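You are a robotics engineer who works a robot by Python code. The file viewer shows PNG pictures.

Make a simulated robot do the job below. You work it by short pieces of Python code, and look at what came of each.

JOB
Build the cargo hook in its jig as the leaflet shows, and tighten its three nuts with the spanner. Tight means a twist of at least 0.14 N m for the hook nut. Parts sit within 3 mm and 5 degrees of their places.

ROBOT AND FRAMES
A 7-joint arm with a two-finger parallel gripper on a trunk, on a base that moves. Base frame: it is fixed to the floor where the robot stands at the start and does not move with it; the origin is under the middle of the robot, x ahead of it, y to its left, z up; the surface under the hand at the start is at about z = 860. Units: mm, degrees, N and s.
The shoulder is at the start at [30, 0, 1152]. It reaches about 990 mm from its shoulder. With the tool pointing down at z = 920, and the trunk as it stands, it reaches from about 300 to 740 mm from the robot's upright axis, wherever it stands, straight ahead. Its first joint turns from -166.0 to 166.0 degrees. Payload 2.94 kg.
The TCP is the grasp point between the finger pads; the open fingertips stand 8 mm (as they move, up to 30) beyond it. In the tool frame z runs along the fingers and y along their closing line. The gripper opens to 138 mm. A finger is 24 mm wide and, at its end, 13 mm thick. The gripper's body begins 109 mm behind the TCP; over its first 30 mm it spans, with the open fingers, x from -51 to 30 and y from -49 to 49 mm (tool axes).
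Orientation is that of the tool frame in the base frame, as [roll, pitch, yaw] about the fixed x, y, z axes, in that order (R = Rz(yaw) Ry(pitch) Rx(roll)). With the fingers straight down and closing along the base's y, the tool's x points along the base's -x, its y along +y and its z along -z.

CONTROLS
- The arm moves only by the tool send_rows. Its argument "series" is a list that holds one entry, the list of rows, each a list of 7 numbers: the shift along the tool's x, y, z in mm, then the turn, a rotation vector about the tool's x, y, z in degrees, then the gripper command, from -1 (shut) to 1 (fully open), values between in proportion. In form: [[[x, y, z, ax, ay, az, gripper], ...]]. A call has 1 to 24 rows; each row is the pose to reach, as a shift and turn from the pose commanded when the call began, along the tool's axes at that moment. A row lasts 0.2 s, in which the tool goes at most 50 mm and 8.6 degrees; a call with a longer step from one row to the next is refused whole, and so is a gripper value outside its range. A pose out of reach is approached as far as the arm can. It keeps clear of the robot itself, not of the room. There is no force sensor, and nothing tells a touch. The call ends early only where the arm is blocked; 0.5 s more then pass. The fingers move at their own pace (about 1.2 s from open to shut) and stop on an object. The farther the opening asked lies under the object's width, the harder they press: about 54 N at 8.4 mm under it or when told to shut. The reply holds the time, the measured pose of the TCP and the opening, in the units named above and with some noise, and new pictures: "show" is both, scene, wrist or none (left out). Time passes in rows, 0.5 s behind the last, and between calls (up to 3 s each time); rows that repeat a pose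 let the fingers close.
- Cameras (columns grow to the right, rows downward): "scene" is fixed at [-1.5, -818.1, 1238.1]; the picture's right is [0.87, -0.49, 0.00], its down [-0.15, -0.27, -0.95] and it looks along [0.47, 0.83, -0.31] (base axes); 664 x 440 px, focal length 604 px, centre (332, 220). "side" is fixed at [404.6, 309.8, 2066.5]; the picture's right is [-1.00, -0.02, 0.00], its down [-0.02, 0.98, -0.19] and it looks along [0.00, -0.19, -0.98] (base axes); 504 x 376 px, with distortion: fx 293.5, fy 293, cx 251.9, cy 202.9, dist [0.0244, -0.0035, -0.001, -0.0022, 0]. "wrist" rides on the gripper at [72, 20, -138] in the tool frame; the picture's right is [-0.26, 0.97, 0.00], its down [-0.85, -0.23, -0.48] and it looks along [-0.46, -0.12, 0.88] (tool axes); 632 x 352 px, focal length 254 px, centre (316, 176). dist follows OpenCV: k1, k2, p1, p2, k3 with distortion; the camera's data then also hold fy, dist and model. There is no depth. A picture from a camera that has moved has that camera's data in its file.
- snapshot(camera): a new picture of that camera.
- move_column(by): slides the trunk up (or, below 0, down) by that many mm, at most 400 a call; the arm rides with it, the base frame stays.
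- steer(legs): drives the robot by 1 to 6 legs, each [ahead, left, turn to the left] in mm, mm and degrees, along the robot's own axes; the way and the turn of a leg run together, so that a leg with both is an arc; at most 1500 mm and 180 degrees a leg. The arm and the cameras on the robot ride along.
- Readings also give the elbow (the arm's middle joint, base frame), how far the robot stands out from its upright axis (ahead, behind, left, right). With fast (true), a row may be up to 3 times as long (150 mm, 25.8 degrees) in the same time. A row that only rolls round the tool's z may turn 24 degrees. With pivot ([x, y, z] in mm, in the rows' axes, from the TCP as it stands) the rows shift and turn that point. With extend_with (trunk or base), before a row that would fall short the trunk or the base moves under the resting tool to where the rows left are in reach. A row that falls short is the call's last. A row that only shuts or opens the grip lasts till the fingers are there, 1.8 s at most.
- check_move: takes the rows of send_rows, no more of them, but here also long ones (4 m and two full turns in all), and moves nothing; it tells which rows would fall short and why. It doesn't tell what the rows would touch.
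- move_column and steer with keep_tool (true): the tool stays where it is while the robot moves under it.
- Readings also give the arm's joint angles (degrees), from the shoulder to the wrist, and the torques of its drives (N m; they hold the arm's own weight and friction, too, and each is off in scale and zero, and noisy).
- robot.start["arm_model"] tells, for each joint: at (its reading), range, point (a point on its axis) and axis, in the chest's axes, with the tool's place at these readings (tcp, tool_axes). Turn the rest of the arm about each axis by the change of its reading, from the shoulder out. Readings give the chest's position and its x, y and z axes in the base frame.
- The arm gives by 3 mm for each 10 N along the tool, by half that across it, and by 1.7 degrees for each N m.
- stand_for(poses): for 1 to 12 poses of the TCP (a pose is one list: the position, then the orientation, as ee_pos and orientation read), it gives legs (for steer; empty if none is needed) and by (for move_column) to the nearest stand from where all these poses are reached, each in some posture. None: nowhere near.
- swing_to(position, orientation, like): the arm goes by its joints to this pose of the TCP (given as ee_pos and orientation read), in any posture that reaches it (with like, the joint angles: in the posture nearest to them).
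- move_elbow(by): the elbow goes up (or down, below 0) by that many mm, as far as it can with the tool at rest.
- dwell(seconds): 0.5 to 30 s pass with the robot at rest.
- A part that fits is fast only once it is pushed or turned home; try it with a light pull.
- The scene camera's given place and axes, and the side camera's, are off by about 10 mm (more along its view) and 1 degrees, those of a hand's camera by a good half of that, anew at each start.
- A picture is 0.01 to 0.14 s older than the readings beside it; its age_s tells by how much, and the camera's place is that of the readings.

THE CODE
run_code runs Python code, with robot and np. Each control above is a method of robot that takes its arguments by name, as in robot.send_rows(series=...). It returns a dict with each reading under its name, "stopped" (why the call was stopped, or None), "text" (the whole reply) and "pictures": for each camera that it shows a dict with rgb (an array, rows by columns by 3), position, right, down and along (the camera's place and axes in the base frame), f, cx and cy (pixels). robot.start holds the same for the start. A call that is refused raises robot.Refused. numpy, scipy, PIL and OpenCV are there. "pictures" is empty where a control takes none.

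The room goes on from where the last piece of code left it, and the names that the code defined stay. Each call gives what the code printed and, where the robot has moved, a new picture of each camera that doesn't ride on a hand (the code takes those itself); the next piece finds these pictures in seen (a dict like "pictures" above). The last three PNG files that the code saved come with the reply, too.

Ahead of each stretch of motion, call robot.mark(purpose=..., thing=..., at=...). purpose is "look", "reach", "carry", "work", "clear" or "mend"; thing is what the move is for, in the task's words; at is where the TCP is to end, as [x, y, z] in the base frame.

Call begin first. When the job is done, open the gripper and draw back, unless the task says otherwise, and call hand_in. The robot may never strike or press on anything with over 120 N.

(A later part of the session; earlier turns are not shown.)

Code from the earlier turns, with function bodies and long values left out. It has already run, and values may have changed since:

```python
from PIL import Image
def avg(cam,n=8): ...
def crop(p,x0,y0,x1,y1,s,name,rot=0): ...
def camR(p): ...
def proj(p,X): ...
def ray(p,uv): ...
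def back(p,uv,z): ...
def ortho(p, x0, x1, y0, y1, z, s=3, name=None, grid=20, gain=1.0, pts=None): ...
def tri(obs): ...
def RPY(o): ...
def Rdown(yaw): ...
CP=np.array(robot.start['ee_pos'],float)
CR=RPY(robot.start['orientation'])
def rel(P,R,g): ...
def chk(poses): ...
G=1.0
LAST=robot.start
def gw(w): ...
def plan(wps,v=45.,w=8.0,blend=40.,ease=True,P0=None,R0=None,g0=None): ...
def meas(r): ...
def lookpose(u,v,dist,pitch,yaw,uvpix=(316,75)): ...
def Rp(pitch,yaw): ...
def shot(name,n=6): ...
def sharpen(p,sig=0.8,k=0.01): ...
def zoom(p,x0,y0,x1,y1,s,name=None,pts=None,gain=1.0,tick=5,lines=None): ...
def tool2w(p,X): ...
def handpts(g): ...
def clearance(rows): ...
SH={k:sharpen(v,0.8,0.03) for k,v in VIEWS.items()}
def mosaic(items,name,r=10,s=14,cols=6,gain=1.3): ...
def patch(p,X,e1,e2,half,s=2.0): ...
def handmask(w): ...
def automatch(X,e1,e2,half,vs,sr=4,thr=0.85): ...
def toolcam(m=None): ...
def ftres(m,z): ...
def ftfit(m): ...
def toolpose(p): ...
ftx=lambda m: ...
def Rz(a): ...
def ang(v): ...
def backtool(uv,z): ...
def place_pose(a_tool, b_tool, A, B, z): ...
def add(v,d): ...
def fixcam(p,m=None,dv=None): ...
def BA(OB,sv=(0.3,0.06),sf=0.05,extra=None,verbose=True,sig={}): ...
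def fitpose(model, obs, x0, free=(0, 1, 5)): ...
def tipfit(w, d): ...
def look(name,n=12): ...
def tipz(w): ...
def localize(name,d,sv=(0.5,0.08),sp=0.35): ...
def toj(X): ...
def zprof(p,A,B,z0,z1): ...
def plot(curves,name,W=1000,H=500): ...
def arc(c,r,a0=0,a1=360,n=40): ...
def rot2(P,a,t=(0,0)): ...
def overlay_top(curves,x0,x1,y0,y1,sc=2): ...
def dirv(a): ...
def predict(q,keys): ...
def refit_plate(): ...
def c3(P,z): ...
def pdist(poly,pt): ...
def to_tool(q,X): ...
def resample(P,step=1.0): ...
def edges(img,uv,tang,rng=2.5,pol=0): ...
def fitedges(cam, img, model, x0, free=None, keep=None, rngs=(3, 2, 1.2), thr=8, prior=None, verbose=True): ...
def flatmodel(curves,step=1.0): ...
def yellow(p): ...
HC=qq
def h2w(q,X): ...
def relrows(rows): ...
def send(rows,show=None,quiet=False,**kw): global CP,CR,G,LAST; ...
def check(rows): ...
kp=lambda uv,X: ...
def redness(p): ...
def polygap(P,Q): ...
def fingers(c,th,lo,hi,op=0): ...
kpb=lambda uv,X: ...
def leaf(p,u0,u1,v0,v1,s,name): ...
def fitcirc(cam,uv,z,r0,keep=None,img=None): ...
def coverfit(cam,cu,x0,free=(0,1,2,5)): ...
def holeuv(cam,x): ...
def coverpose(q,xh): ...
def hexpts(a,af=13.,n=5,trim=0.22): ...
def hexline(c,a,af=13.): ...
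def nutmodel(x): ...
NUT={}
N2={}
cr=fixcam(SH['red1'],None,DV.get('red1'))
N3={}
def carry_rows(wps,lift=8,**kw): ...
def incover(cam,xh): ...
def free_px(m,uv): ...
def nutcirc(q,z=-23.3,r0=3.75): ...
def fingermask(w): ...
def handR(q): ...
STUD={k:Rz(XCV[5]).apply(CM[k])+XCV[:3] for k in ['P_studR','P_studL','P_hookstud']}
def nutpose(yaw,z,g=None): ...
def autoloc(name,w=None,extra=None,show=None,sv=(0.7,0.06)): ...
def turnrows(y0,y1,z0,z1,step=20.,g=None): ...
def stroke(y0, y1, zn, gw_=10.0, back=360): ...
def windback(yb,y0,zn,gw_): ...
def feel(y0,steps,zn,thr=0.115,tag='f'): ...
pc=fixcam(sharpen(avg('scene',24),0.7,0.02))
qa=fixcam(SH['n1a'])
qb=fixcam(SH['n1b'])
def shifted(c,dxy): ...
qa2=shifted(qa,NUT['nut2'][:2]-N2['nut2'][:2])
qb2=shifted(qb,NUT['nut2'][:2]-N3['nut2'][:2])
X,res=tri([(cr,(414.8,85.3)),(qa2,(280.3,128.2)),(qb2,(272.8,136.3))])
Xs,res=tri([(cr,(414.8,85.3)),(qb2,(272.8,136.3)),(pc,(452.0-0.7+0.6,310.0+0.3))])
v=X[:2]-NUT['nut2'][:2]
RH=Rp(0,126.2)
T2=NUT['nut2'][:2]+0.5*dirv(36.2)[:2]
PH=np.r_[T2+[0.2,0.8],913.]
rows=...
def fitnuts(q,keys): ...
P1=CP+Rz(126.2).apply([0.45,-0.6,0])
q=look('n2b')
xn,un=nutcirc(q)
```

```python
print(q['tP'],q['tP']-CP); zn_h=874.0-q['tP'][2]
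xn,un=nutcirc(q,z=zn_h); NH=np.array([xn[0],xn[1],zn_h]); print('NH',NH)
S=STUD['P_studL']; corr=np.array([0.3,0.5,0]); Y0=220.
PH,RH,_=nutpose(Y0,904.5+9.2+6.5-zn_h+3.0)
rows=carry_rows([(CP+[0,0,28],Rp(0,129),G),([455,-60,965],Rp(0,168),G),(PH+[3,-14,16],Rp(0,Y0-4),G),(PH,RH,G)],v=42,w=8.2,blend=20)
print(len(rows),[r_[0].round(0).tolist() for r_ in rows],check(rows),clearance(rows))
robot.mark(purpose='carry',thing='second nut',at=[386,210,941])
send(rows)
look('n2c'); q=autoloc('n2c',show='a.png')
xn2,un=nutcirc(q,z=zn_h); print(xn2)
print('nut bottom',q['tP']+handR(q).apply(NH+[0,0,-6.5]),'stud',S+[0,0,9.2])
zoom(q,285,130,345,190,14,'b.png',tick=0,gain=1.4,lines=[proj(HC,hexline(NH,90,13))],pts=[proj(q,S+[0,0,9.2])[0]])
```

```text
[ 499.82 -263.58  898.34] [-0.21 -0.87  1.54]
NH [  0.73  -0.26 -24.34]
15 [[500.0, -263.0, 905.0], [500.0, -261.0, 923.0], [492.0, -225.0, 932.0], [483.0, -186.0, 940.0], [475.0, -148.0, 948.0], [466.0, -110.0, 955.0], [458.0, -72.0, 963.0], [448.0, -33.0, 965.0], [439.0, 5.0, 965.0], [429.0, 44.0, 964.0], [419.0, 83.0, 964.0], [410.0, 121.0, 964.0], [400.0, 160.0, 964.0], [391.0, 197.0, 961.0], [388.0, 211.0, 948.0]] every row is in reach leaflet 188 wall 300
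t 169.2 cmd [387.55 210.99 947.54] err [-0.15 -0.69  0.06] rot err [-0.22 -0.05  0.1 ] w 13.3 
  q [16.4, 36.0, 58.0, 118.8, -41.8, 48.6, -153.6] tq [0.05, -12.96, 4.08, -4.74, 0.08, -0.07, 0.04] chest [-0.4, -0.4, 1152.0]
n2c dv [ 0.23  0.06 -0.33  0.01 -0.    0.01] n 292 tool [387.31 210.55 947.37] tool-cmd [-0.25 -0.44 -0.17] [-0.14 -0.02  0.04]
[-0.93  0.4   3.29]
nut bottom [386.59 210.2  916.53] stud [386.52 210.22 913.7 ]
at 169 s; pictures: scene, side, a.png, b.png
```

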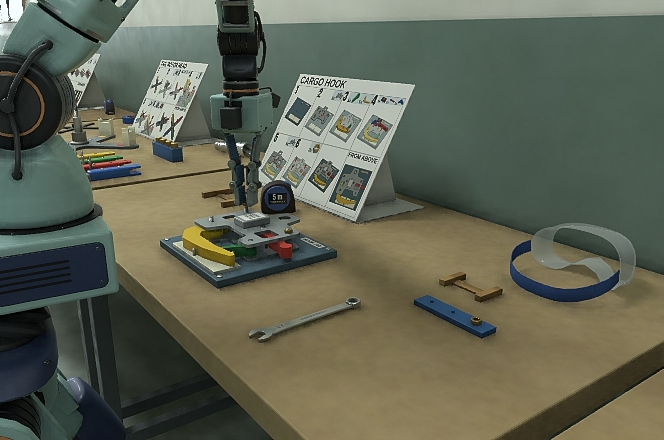

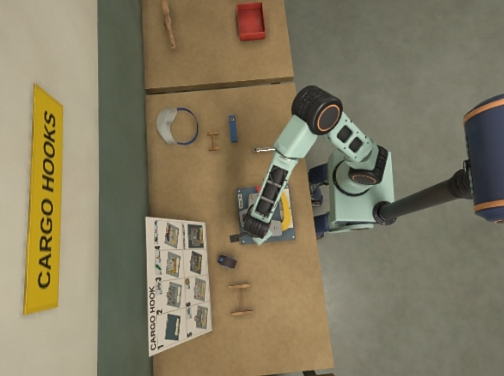

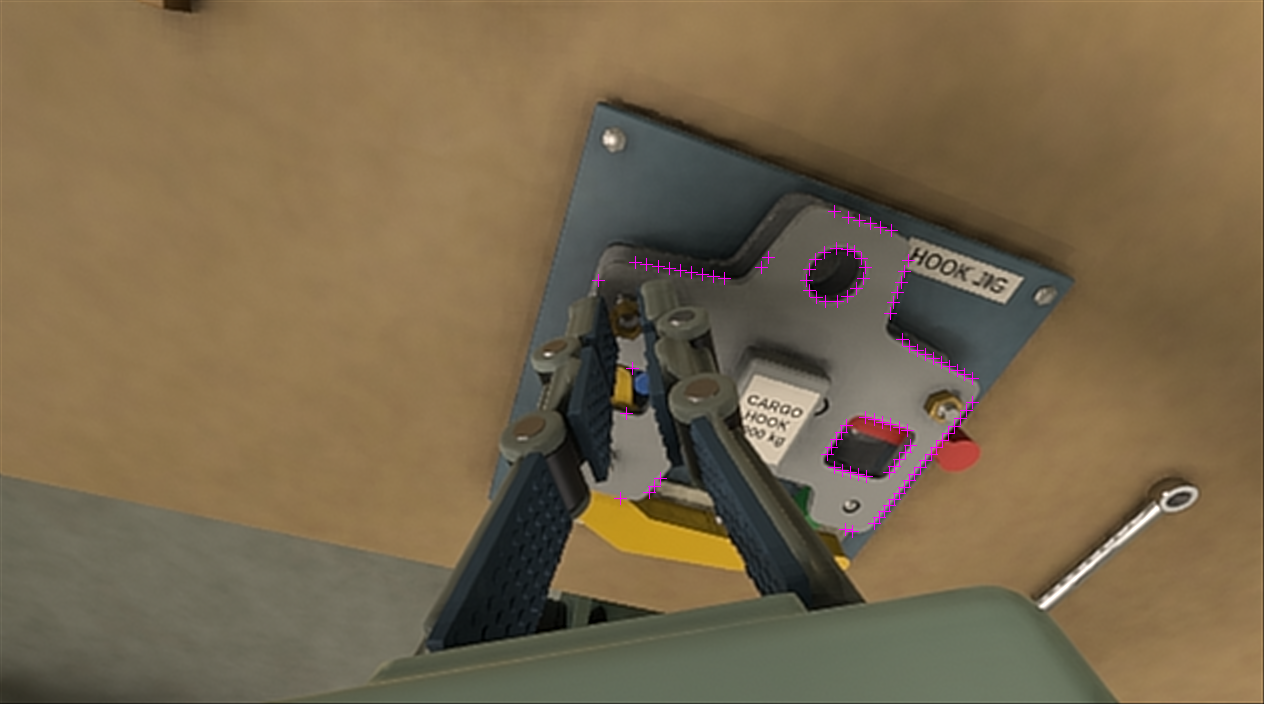

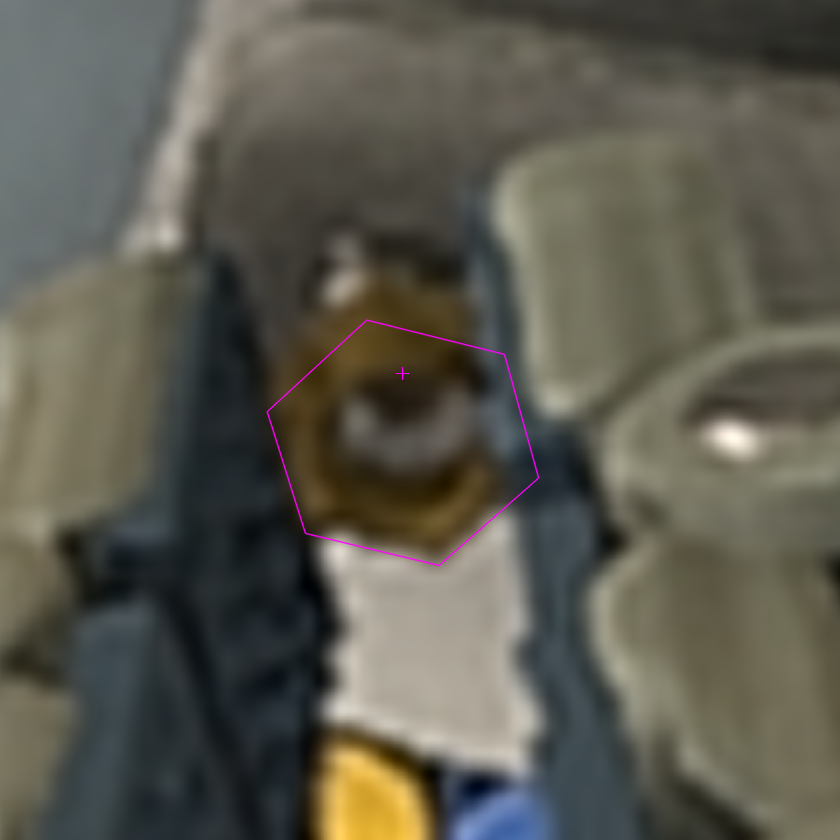

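```python
zc_=910.8+6.5-zn_h
send([nutpose(Y0,z) for z in (945.3,943.8,942.3,941,zc_-1.7)])
look('n2d'); q=autoloc('n2d'); print('expected contact at',zc_)
z0_=q['tP'][2]
if z0_<zc_+0.9:
    robot.mark(purpose='work',thing='second nut',at=[386,210,935])
    rows=turnrows(Y0,Y0-200,zc_-1.7,zc_-1.9,step=21)[:-1]
    n0=len(rows); ya=Y0-200+200/(n0)*0.5
    # one flowing stroke; the push is eased off towards its end
    n=18; wt=np.ones(n); wt[0]=wt[-1]=0.5; t=np.cumsum(wt)/wt.sum()
    rows=[nutpose(Y0-360*s_,np.interp(s_,[0,0.6,1],[zc_-1.7,zc_-2.2,zc_-1.55])) for s_ in t]
    send(rows); look('n2e'); q=autoloc('n2e'); print('sank',z0_-q['tP'][2])
    tl=[zoom(fixcam(SH[n]),290,135,340,185,12,None,tick=0,gain=1.8,lines=[proj(HC,hexline(NH,90,13))]) for n in ('n2d','n2e')]
    Image.fromarray(np.hstack(tl)).save('a.png')
```

```text
t 170.5 cmd [387.55 210.99 939.94] err [-0.75  0.91 -0.04] rot err [-0.21  0.09  0.1 ] w 13.3 
  q [15.6, 36.7, 57.1, 118.9, -42.6, 47.9, -152.9] tq [0.22, -13.43, 3.42, -6.44, -0.48, -0.01, 0.08] chest [-0.4, -0.3, 1151.9]
n2d dv [-0.2  -0.59  0.77 -0.01 -0.01 -0.01] n 287 tool [386.68 210.76 940.7 ] tool-cmd [-0.87 -0.23  0.76] [-0.13  0.09  0.04]
expected contact at 941.6413102650398
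t 174.5 cmd [387.55 210.99 940.09] err [-0.15 -1.49  0.01] rot err [ 0.02  0.28 -0.1 ] w 13.3 
  q [-52.9, 25.8, -26.6, 119.0, 18.4, 39.4, 154.3] tq [-0.08, -16.27, -3.73, -7.7, -0.25, -0.57, 0.03] chest [-0.3, -0.2, 1151.9]
n2e dv [ 0.74  0.58 -0.6  -0.    0.01  0.07] n 276 tool [387.61 210.88 939.06] tool-cmd [ 0.06 -0.11 -1.03] [0.03 0.26 0.02]
sank 1.6326052367312514
at 174 s; pictures: scene, side, a.png
```

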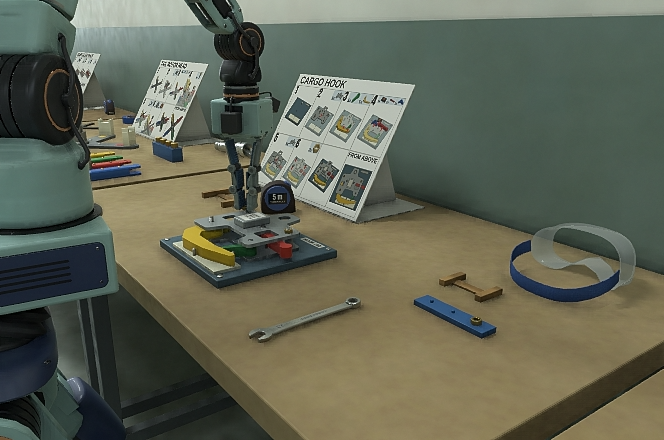

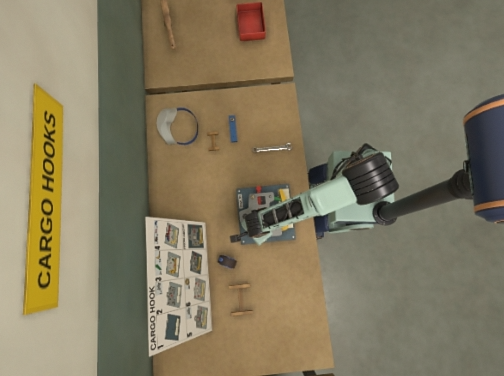

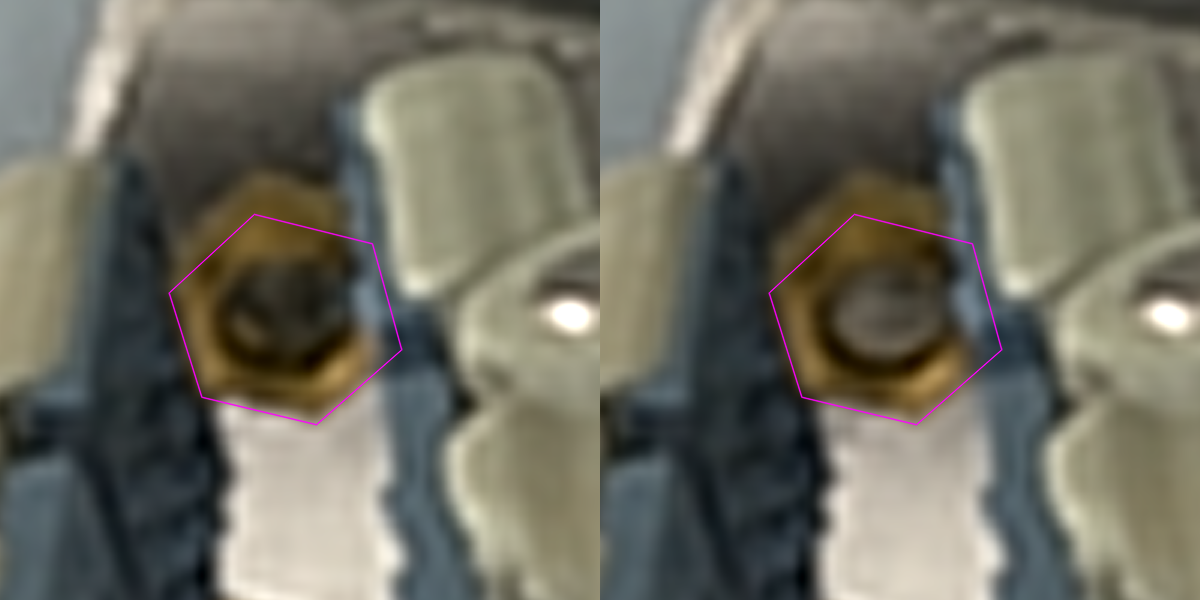

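```python
ZN=939.25; NH=np.array([0,0,-23.3]); corr=np.array([0.2,0.2,0])
for i,g_ in enumerate((10.5,10.5,11.3)):
    ZN=stroke(Y0,Y0-360,ZN,gw_=g_)
    look('n2f%d'%i,n=6); q=autoloc('n2f%d'%i)
    if LAST['grip_width']>13.6 or LAST['joint torques'][6]>0.14: print('early stop'); break
tl=[zoom(fixcam(SH['n2f%d'%j]),294,139,334,179,11,None,tick=0,gain=1.8,lines=[proj(HC,hexline(NH,90,13))]) for j in range(i+1)]
Image.fromarray(np.hstack(tl)).save('a.png'); print(ZN)
```

```text
t 183.2 cmd [386.72 210.42 937.7 ] err [-0.12  0.08  0.3 ] rot err [ 0.37  0.18 -0.3 ] w 13.3 
  q [-53.1, 25.8, -26.8, 119.1, 18.8, 39.1, 154.1] tq [-0.63, -13.68, -2.48, -5.62, -0.06, 0.09, 0.03] chest [-0.3, -0.5, 1152.0]
width at grip 13.3
n2f0 dv [ 0.85  0.17 -0.07 -0.01  0.02  0.07] n 273 tool [387.38 210.71 938.09] tool-cmd [0.65 0.29 0.39] [ 0.17  0.21 -0.12]
t 192.1 cmd [386.72 210.42 936.45] err [ 0.68 -0.62  2.65] rot err [ 0.23  0.19 -0.1 ] w 13.3 
  q [-53.5, 26.0, -27.2, 119.1, 19.0, 39.0, 153.9] tq [0.7, -14.31, -2.95, -5.57, -0.17, -0.46, -0.01] chest [-0.6, -0.4, 1152.1]
width at grip 13.3
n2f1 dv [-0.59  0.62  0.1  -0.01 -0.   -0.04] n 287 tool [385.87 210.42 937.91] tool-cmd [-0.86 -0.    1.46] [ 0.1   0.12 -0.13]
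t 200.8 cmd [386.72 210.42 935.2 ] err [ 0.18 -1.02  2.  ] rot err [ 0.24  0.33 -0.3 ] w 13.3 
  q [-53.7, 26.2, -27.6, 119.3, 19.6, 38.9, 153.4] tq [-0.53, -13.47, -2.86, -5.53, 0.02, 0.04, 0.04] chest [-0.3, -0.5, 1152.1]
width at grip 13.3
n2f2 dv [-0.2   0.47 -0.47  0.01 -0.    0.02] n 290 tool [386.48 210.31 935.92] tool-cmd [-0.25 -0.11  0.72] [ 0.17  0.22 -0.15]
935.5
at 201 s; pictures: scene, side, a.png
```

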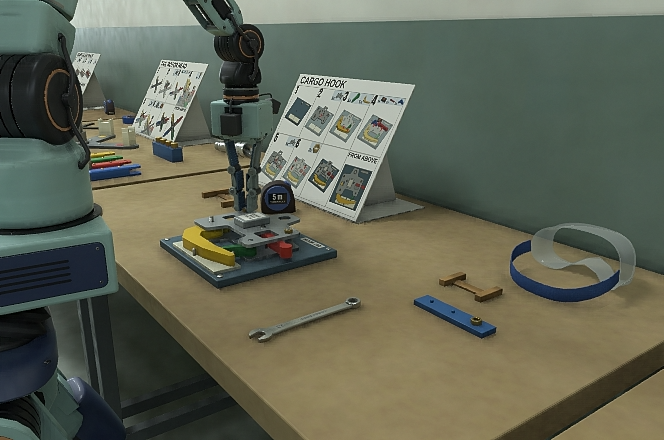

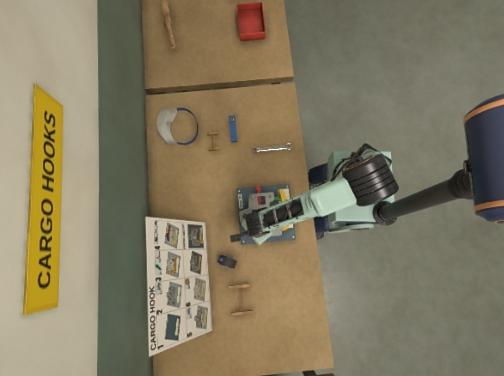

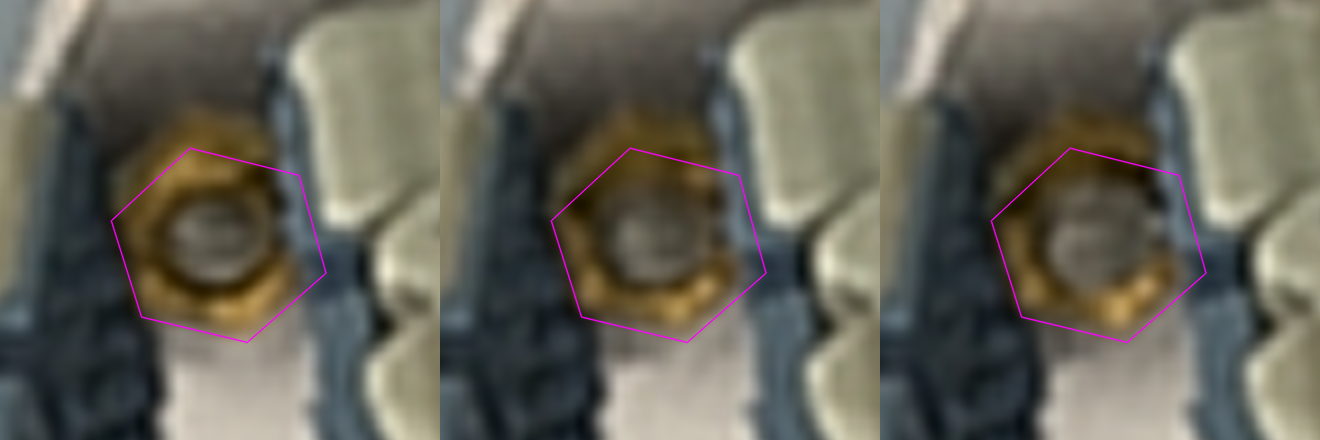

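```python
windback(Y0-360,Y0,ZN,12.1)
YN,ZN=feel(Y0,[252,42,42,21,15],ZN,thr=0.14)
look('n2g'); q=autoloc('n2g'); print(LAST['joint angles'])
zoom(q,290,135,340,185,16,'a.png',tick=0,gain=2,lines=[proj(HC,hexline([0,0,-23.3],90,13))])
```

```text
width at grip 13.3
yaw -32.0 zn 934.62 tq7 0.06 tq [0.17, -14.01, -1.75, -4.44, -0.32, 0.52] roterr -0.20 w 13.3 zerr 1.6
yaw -74.0 zn 934.48 tq7 0.05 tq [0.05, -14.61, -2.52, -4.27, -0.24, 0.37] roterr -0.20 w 13.3 zerr 1.6
yaw -116.0 zn 934.33 tq7 0.05 tq [0.73, -13.69, -2.42, -4.03, -0.35, 0.48] roterr -0.30 w 13.3 zerr 1.8
yaw -137.0 zn 934.26 tq7 0.01 tq [0.74, -13.78, -2.74, -4.11, -0.3, 0.47] roterr -0.10 w 13.3 zerr 1.7
yaw -152.0 zn 934.21 tq7 0.08 tq [0.59, -13.71, -4.09, -5.34, -0.25, -0.49] roterr -0.10 w 13.8 zerr 2.3
n2g dv [ 1.07  0.23 -0.24 -0.    0.01  0.08] n 309 tool [386.82 209.88 934.89] tool-cmd [ 0.1  -0.54  0.98] [0.08 0.19 0.01]
[-56.0, 26.9, -30.3, 119.3, 21.6, 39.1, 163.5]
at 211 s; pictures: scene, side, a.png
```

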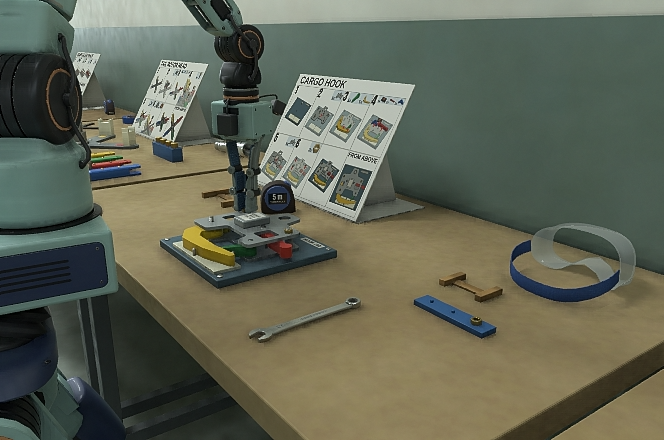

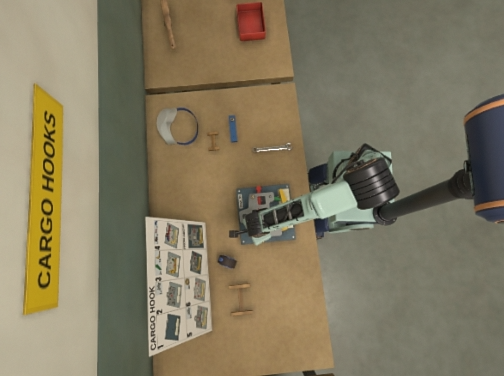

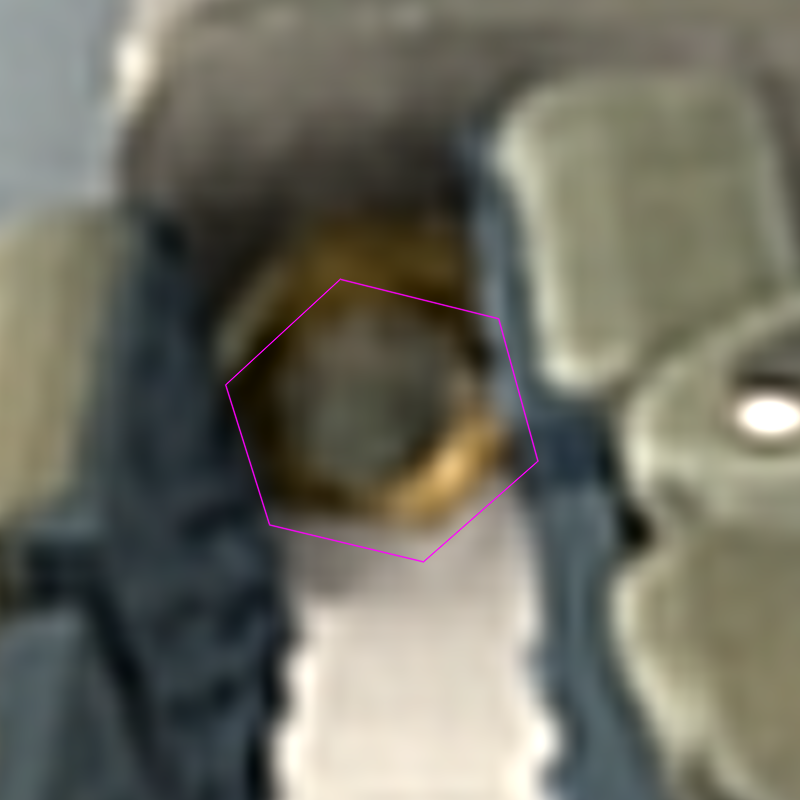

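```python
robot.mark(purpose='clear',thing='second nut',at=[387,210,958])
send([(CP,CR,gw(21))],quiet=True)
RH=Rp(0,126.2); PH=np.r_[NUT['nut3'][:2]+[0.2,0.9],913.]
P0=CP.copy()
rows=[(P0+[0,0,10],Rp(0,-146),gw(22)),(P0+[0,0,26],Rp(0,-130),gw(23))]
rows+=plan([([400,150,966],Rp(0,-95),gw(23)),([450,-70,962],Rp(0,20),gw(23)),(PH+[-3,12,24],Rp(0,120),gw(23)),(PH,RH,gw(23))],v=44,w=21,blend=14,ease=False,P0=rows[-1][0],R0=rows[-1][1],g0=gw(23))
a,b=rows[-2],rows[-1]; rows.insert(-1,(0.2*a[0]+0.8*b[0],RH,gw(23)))
print(len(rows),[r_[0].round(0).tolist() for r_ in rows],check(rows),clearance(rows))
robot.mark(purpose='reach',thing='third nut',at=[501,-293,897])
send(rows,fast=True)
q=look('n3a'); NF=fitnuts(q,['nut3']); print(q['tP']-CP)
```

```text
16 [[387.0, 210.0, 944.0], [387.0, 210.0, 960.0], [395.0, 175.0, 963.0], [403.0, 138.0, 966.0], [412.0, 99.0, 965.0], [420.0, 60.0, 964.0], [429.0, 21.0, 964.0], [438.0, -18.0, 963.0], [447.0, -58.0, 962.0], [457.0, -99.0, 959.0], [466.0, -140.0, 954.0], [476.0, -182.0, 949.0], [485.0, -223.0, 944.0], [495.0, -265.0, 939.0], [500.0, -287.0, 918.0], [502.0, -292.0, 913.0]] every row is in reach leaflet 187 wall 311
t 215.4 cmd [ 501.57 -292.44  913.  ] err [-0.57 -1.26  2.4 ] rot err [-0.34  0.12  0.1 ] w 22.2 
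  q [43.1, 44.0, 16.6, 88.5, -15.4, 49.7, -147.2] tq [-0.77, -20.26, 1.04, -6.16, -0.05, -0.09, 0.07] chest [-0.3, -0.5, 1152.1]
nut3 [-0.22 -0.03] rel tool [ -0.13  -0.12 -40.44] hand [  0.04   0.06 -40.44]
[-0.3  -0.81  1.32]
at 215 s; pictures: scene, side, b.png
```

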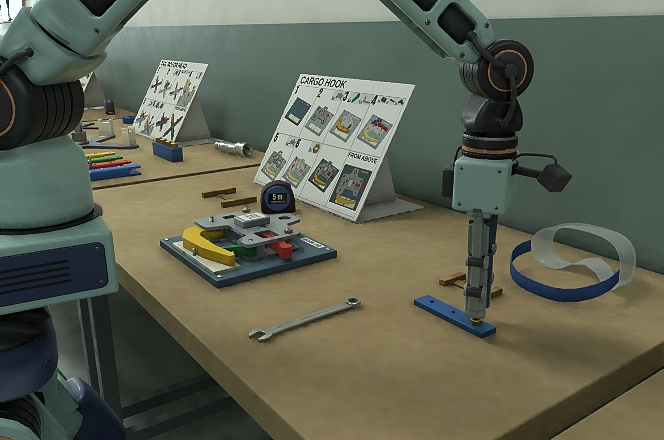

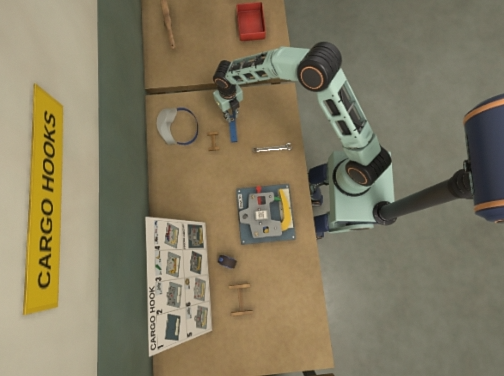

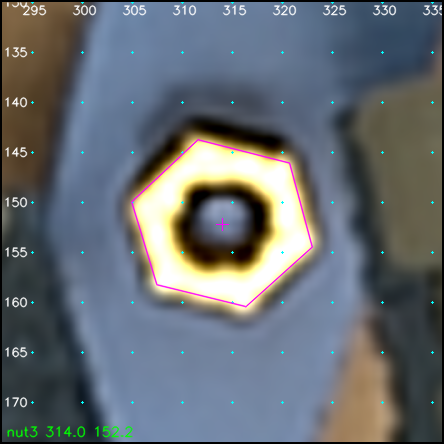

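```python
P1=CP.copy(); P1[2]=896.6
send(plan([(P1,RH,gw(19))],v=8)+[(P1,RH,gw(7.5))])
q=look('n3b'); print(q['tP']); zn_h=-23.6
xn,un=nutcirc(q,z=zn_h); print(xn); NH=np.array([xn[0],xn[1],zn_h])
zoom(q,285,130,345,190,14,'a.png',tick=0,gain=1.4,lines=[proj(HC,hexline(NH,90,13)),proj(HC,c3(arc(xn,xn[2]),zn_h))])
S=STUD['P_hookstud']; corr=np.array([0.3,0.5,0]); Y0=224.
PH,RH,_=nutpose(Y0,904.5+9.2+6.5-zn_h+3.0)
rows=carry_rows([(CP+[0,0,28],Rp(0,129),G),([420,-70,965],Rp(0,168),G),(PH+[4,-14,17],Rp(0,Y0-4),G),(PH,RH,G)],v=42,w=8.2,blend=20)
print(len(rows),[r_[0].round(0).tolist() for r_ in rows],check(rows),clearance(rows))
```

```text
t 217.2 cmd [ 501.57 -292.44  896.6 ] err [-0.17 -0.06  0.9 ] rot err [-0.34  0.12  0.1 ] w 13.4 
  q [42.9, 45.6, 16.2, 88.9, -15.9, 47.8, -146.8] tq [-0.34, -20.07, 1.39, -6.26, 0.06, -0.01, 0.03] chest [-0.3, -0.5, 1152.1]
[ 501.04 -292.46  897.22]
[-0.61 -0.09  4.16]
16 [[502.0, -292.0, 905.0], [501.0, -291.0, 922.0], [488.0, -257.0, 931.0], [475.0, -220.0, 938.0], [462.0, -184.0, 944.0], [448.0, -148.0, 951.0], [435.0, -111.0, 957.0], [422.0, -75.0, 964.0], [407.0, -39.0, 965.0], [391.0, -4.0, 965.0], [376.0, 32.0, 964.0], [360.0, 68.0, 964.0], [345.0, 103.0, 964.0], [330.0, 139.0, 964.0], [315.0, 173.0, 961.0], [311.0, 186.0, 947.0]] every row is in reach leaflet 248 wall 311
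at 217 s; pictures: scene, side, a.png
```

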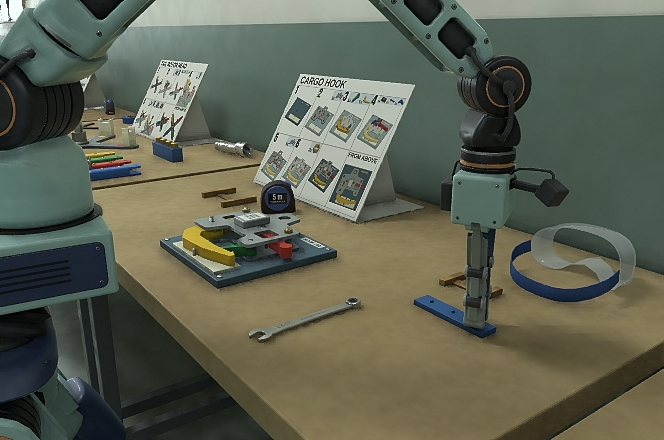

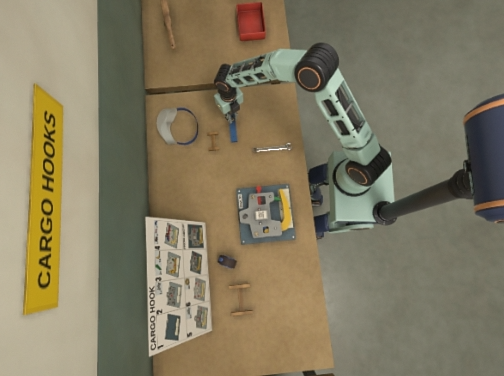

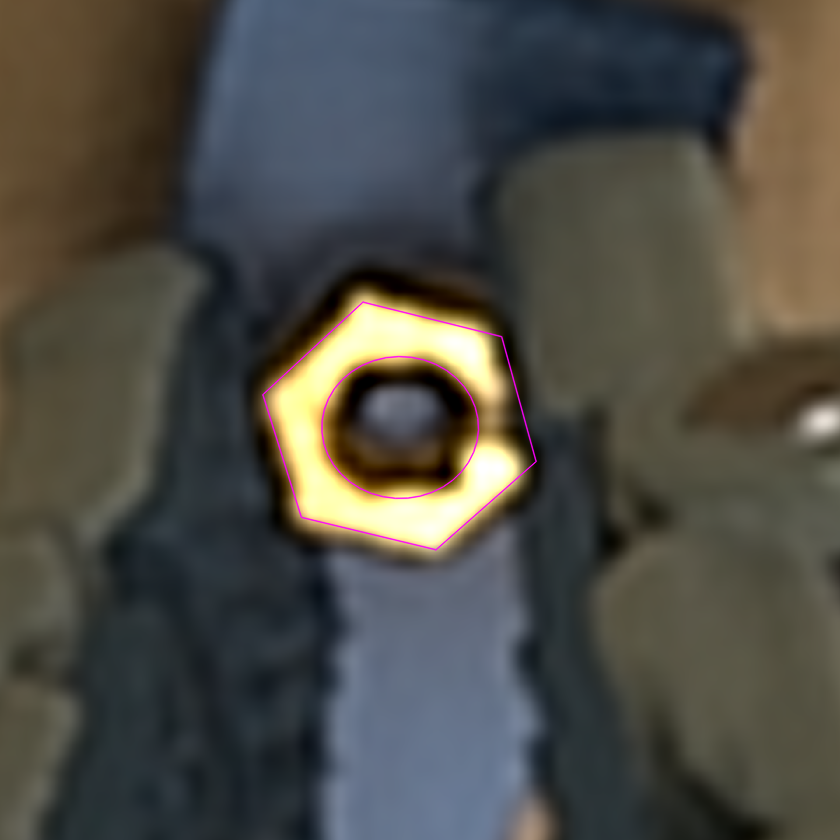

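```python
robot.mark(purpose='carry',thing='third nut',at=[311,186,941])
send(rows)
look('n3c'); q=autoloc('n3c',show='a.png')
print('nut bottom',q['tP']+handR(q).apply(NH+[0,0,-6.5]),'stud',S+[0,0,9.2])
zoom(q,285,130,345,190,14,'b.png',tick=0,gain=1.4,lines=[proj(HC,hexline(NH,90,13))],pts=[proj(q,S+[0,0,9.2])[0]])
print(check(turnrows(Y0,Y0-372,940,935,step=22)))
```

```text
t 221.0 cmd [311.27 186.13 946.8 ] err [-0.27 -1.13  2.  ] rot err [-0.21  0.22  0.1 ] w 13.4 
  q [21.1, 24.8, 61.4, 133.2, -34.9, 40.0, -157.9] tq [-0.37, -8.69, 2.71, -4.95, 0.12, 0.07, 0.01] chest [-0.4, -0.5, 1152.2]
n3c dv [-0.01  0.38 -0.15  0.    0.    0.01] n 394 tool [311.07 185.68 948.3 ] tool-cmd [-0.21 -0.46  1.5 ] [-0.13  0.16  0.06]
nut bottom [311.36 186.1  918.19] stud [311.35 186.13 913.7 ]
every row is in reach
at 221 s; pictures: scene, side, a.png, b.png
```

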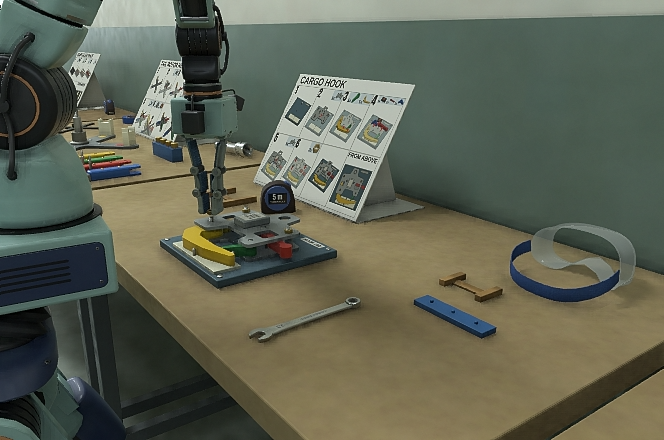

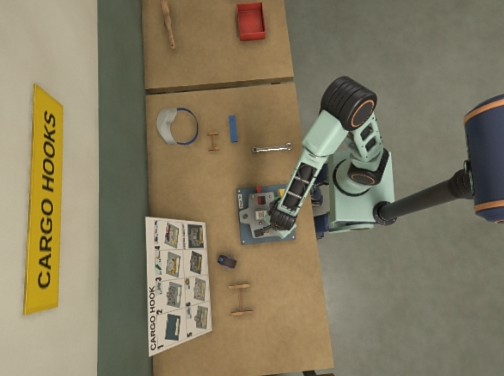

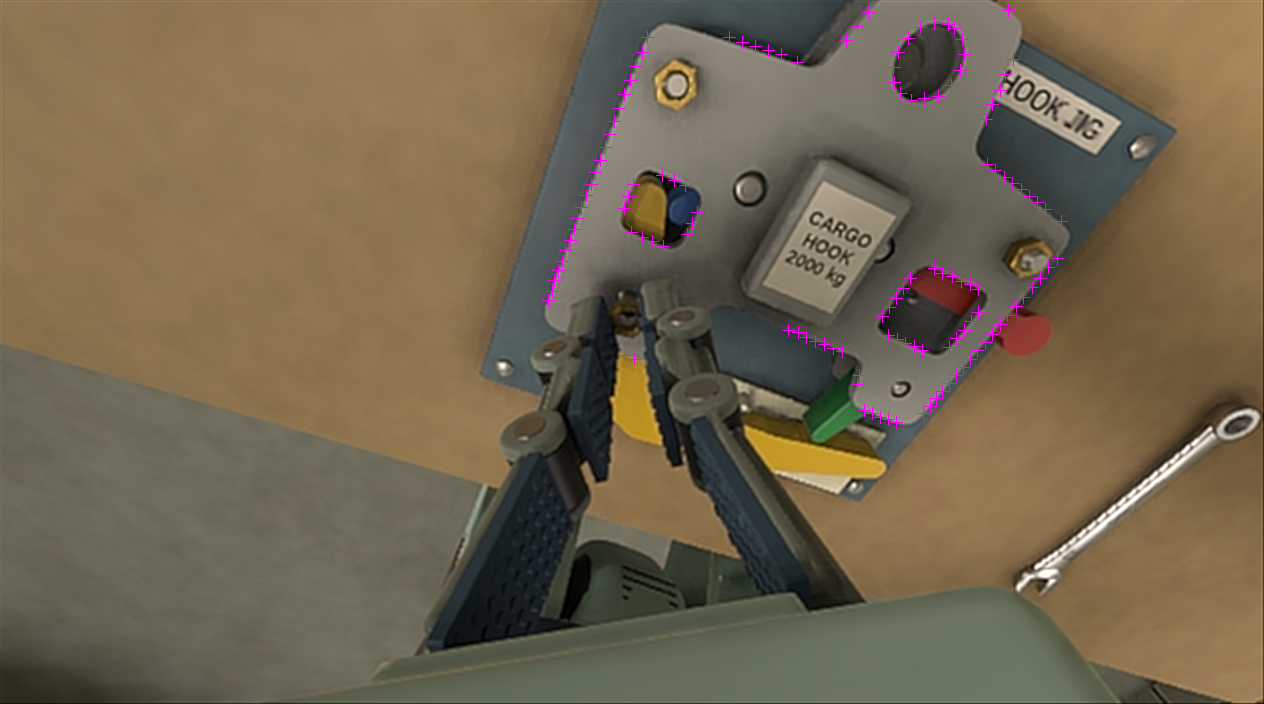

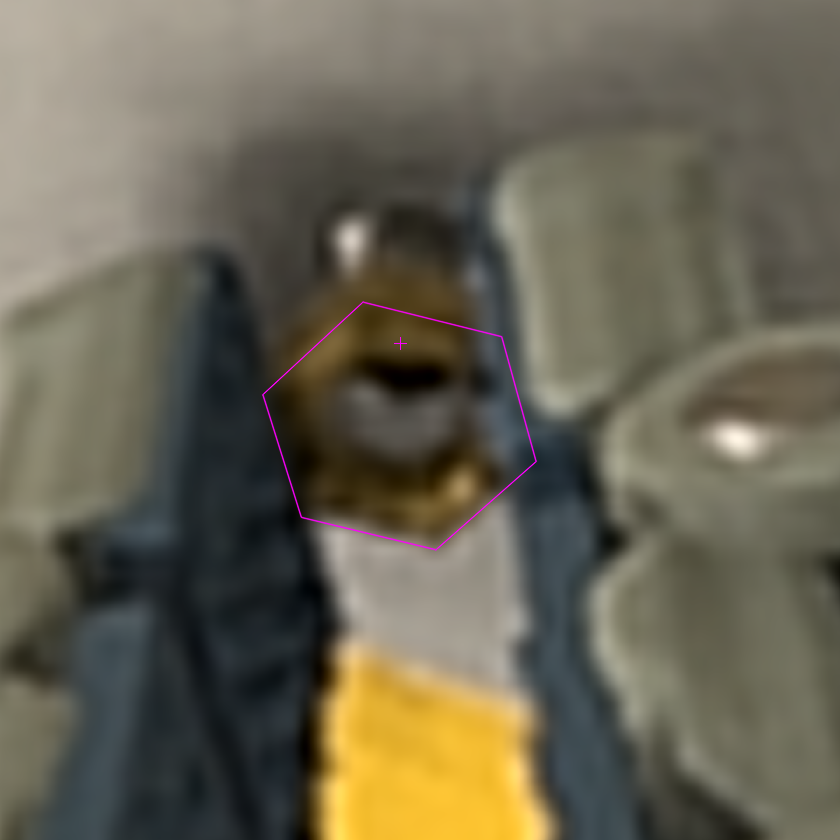

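```python
zc_=940.5
send([nutpose(Y0,z) for z in (944.5,943,941.5,940,938.5)])
look('n3d'); q=autoloc('n3d')
z0_=q['tP'][2]
if z0_<zc_+1.0:
    robot.mark(purpose='work',thing='third nut',at=[311,186,935])
    n=18; wt=np.ones(n); wt[0]=wt[-1]=0.5; t=np.cumsum(wt)/wt.sum()
    rows=[nutpose(Y0-360*s_,np.interp(s_,[0,0.6,1],[938.5,938.2,938.7])) for s_ in t]
    send(rows); look('n3e'); q=autoloc('n3e'); print('sank',z0_-q['tP'][2])
    tl=[zoom(fixcam(SH[n]),290,135,340,185,12,None,tick=0,gain=1.8,lines=[proj(HC,hexline(NH,90,13))]) for n in ('n3d','n3e')]
    Image.fromarray(np.hstack(tl)).save('a.png')
```

```text
t 222.1 cmd [311.27 186.13 938.5 ] err [-0.27  0.17  3.  ] rot err [-0.21  0.36 -0.  ] w 13.4 
  q [19.3, 25.9, 59.6, 133.4, -36.6, 39.1, -156.3] tq [-0.03, -8.8, 2.26, -5.73, -0.18, -0.41, -0.05] chest [-0.7, -0.5, 1152.3]
n3d dv [-0.11 -0.5  -0.18  0.    0.   -0.01] n 395 tool [310.43 185.36 940.15] tool-cmd [-0.84 -0.77  1.65] [-0.12  0.24  0.03]
t 226.1 cmd [311.27 186.13 938.7 ] err [-0.67 -0.13  1.9 ] rot err [ 0.14 -0.   -0.1 ] w 13.4 
  q [-50.4, 15.3, -18.5, 133.7, 9.3, 32.1, 160.6] tq [0.52, -11.0, -2.14, -5.84, -0.28, -0.48, 0.06] chest [-0.5, -0.3, 1152.2]
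n3e dv [ 0.51 -0.4  -0.56  0.    0.01  0.03] n 389 tool [310.77 185.46 939.31] tool-cmd [-0.5  -0.67  0.61] [ 0.05  0.09 -0.04]
sank 0.8413859638768599
at 226 s; pictures: scene, side, a.png
```

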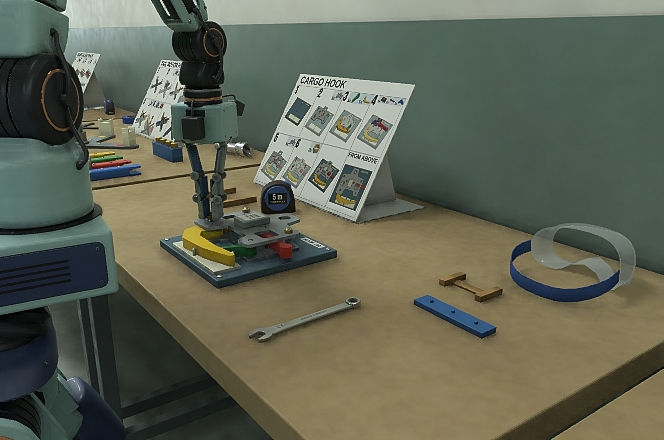

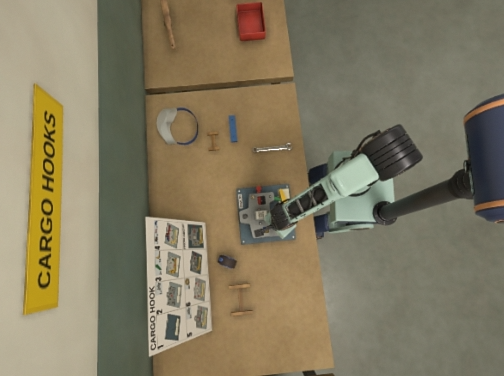

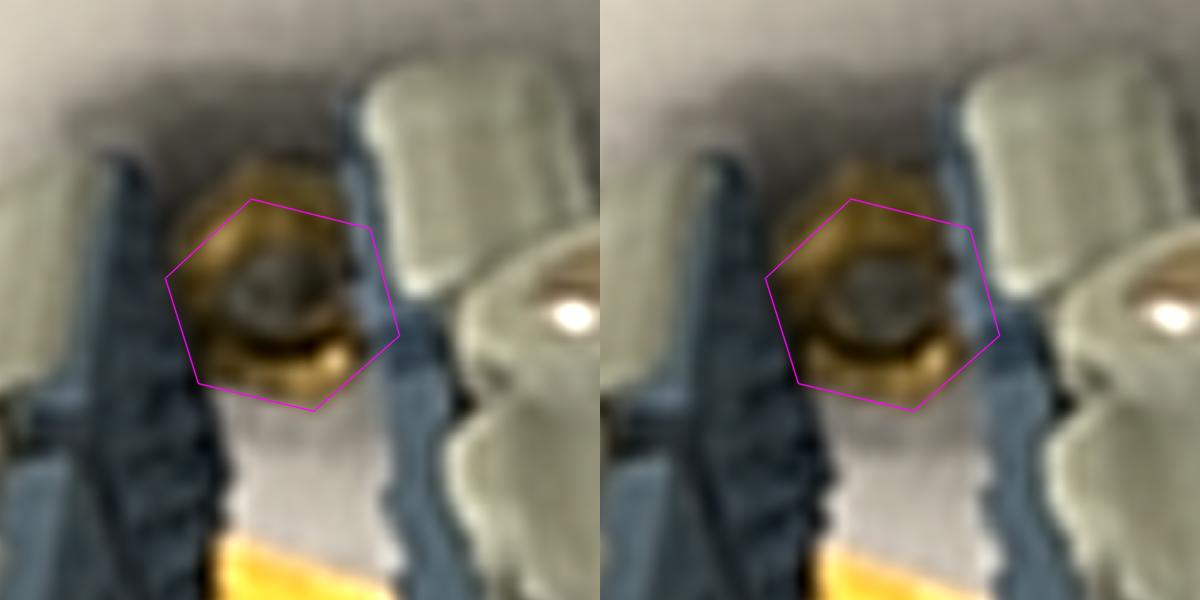

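```python
ZN=939.05; NH=np.array([0,0,-23.3]); corr=np.array([0.1,0.1,0])
for i,g_ in enumerate((10.5,10.5,11.3)):
    ZN=stroke(Y0,Y0-360,ZN,gw_=g_)
    look('n3f%d'%i,n=6); q=autoloc('n3f%d'%i)
    if LAST['grip_width']>13.7 or LAST['joint torques'][6]>0.14: print('early stop'); break
tl=[zoom(fixcam(SH['n3f%d'%j]),294,139,334,179,11,None,tick=0,gain=1.8,lines=[proj(HC,hexline(NH,90,13))]) for j in range(i+1)]
Image.fromarray(np.hstack(tl)).save('a.png'); print(ZN)
```

```text
t 234.8 cmd [311.45 186.23 937.5 ] err [-0.35 -1.23  1.6 ] rot err [ 0.   0.  -0.4] w 13.4 
  q [-51.7, 15.7, -19.9, 133.7, 10.1, 32.0, 160.3] tq [0.58, -10.91, -1.92, -6.35, -0.01, -0.67, 0.07] chest [-0.7, -0.5, 1152.3]
width at grip 13.4
n3f0 dv [-0.22  0.09 -0.57  0.01  0.01  0.03] n 391 tool [310.63 185.43 937.96] tool-cmd [-0.82 -0.79  0.46] [ 0.01  0.07 -0.22]
t 243.6 cmd [311.45 186.23 936.25] err [0.15 0.27 2.75] rot err [0.07 0.07 0.  ] w 13.4 
  q [-51.3, 15.8, -19.5, 133.7, 10.3, 31.8, 159.8] tq [0.09, -10.98, -2.15, -5.43, -0.25, -0.51, 0.02] chest [-0.5, -0.4, 1152.4]
width at grip 13.4
n3f1 dv [ 0.66  0.27 -0.95  0.01  0.02  0.04] n 377 tool [312.17 186.48 936.6 ] tool-cmd [0.73 0.25 0.35] [ 0.04  0.1  -0.01]
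t 252.5 cmd [311.45 186.23 935.  ] err [-0.15  0.17  1.2 ] rot err [ 0.22  0.21 -0.4 ] w 13.4 
  q [-52.2, 16.2, -20.8, 133.7, 11.5, 31.8, 158.8] tq [0.85, -10.87, -2.34, -5.75, -0.37, -0.57, 0.01] chest [-0.5, -0.4, 1152.4]
width at grip 13.4
n3f2 dv [-0.27 -0.64  0.21 -0.   -0.01 -0.02] n 386 tool [310.94 185.57 936.15] tool-cmd [-0.51 -0.66  1.15] [ 0.1   0.17 -0.32]
935.3
at 252 s; pictures: scene, side, a.png
```

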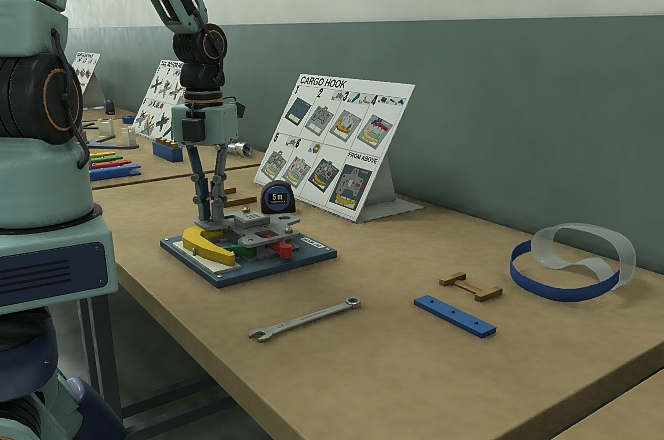

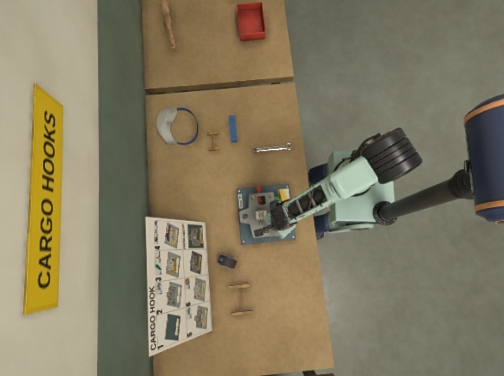

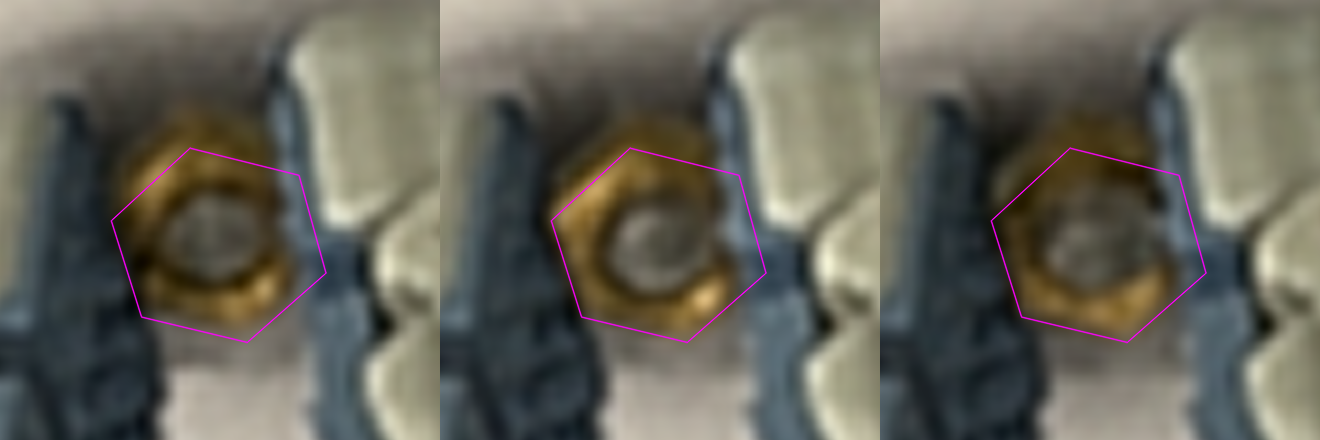

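```python
windback(Y0-360,Y0,ZN,12.2)
y=Y0; zn=ZN
for s_ in (336,21,15):
    n=int(np.ceil(s_/21)); z1=zn-1.25*s_/360
    send([nutpose(y-s_*(j+1)/n,zn-0.3+(z1-zn)*(j+1)/n) for j in range(n)],quiet=True); y-=s_; zn=z1
    print(y,LAST['grip_width'],LAST['joint torques'],LAST['joint angles'])
    if LAST['grip_width']>13.7: break
YN,ZN=y,zn
look('n3g'); q=autoloc('n3g',show='b.png')
zoom(q,290,135,340,185,16,'a.png',tick=0,gain=2,lines=[proj(HC,hexline([0,0,-23.3],90,13))])
```

```text
width at grip 13.4
-112.0 13.4 [-0.78, -10.77, -1.46, -5.01, 0.13, 0.09, 0.04] [-48.4, 16.1, -16.5, 133.8, 9.2, 31.2, 136.8]
-133.0 13.4 [-0.52, -11.18, -1.31, -4.73, -0.07, -0.04, 0.04] [-52.5, 16.4, -21.0, 133.9, 11.9, 31.3, 155.2]
-148.0 14.2 [-0.19, -11.27, -1.99, -4.76, -0.03, -0.03, 0.06] [-56.0, 16.8, -24.5, 133.8, 13.2, 31.5, 169.1]
n3g dv [-0.13 -0.28 -0.67  0.01  0.01  0.01] n 338 tool [310.9  186.03 934.17] tool-cmd [-0.55 -0.2   0.46] [-0.   -0.   -0.02]
at 262 s; pictures: scene, side, b.png, a.png
```

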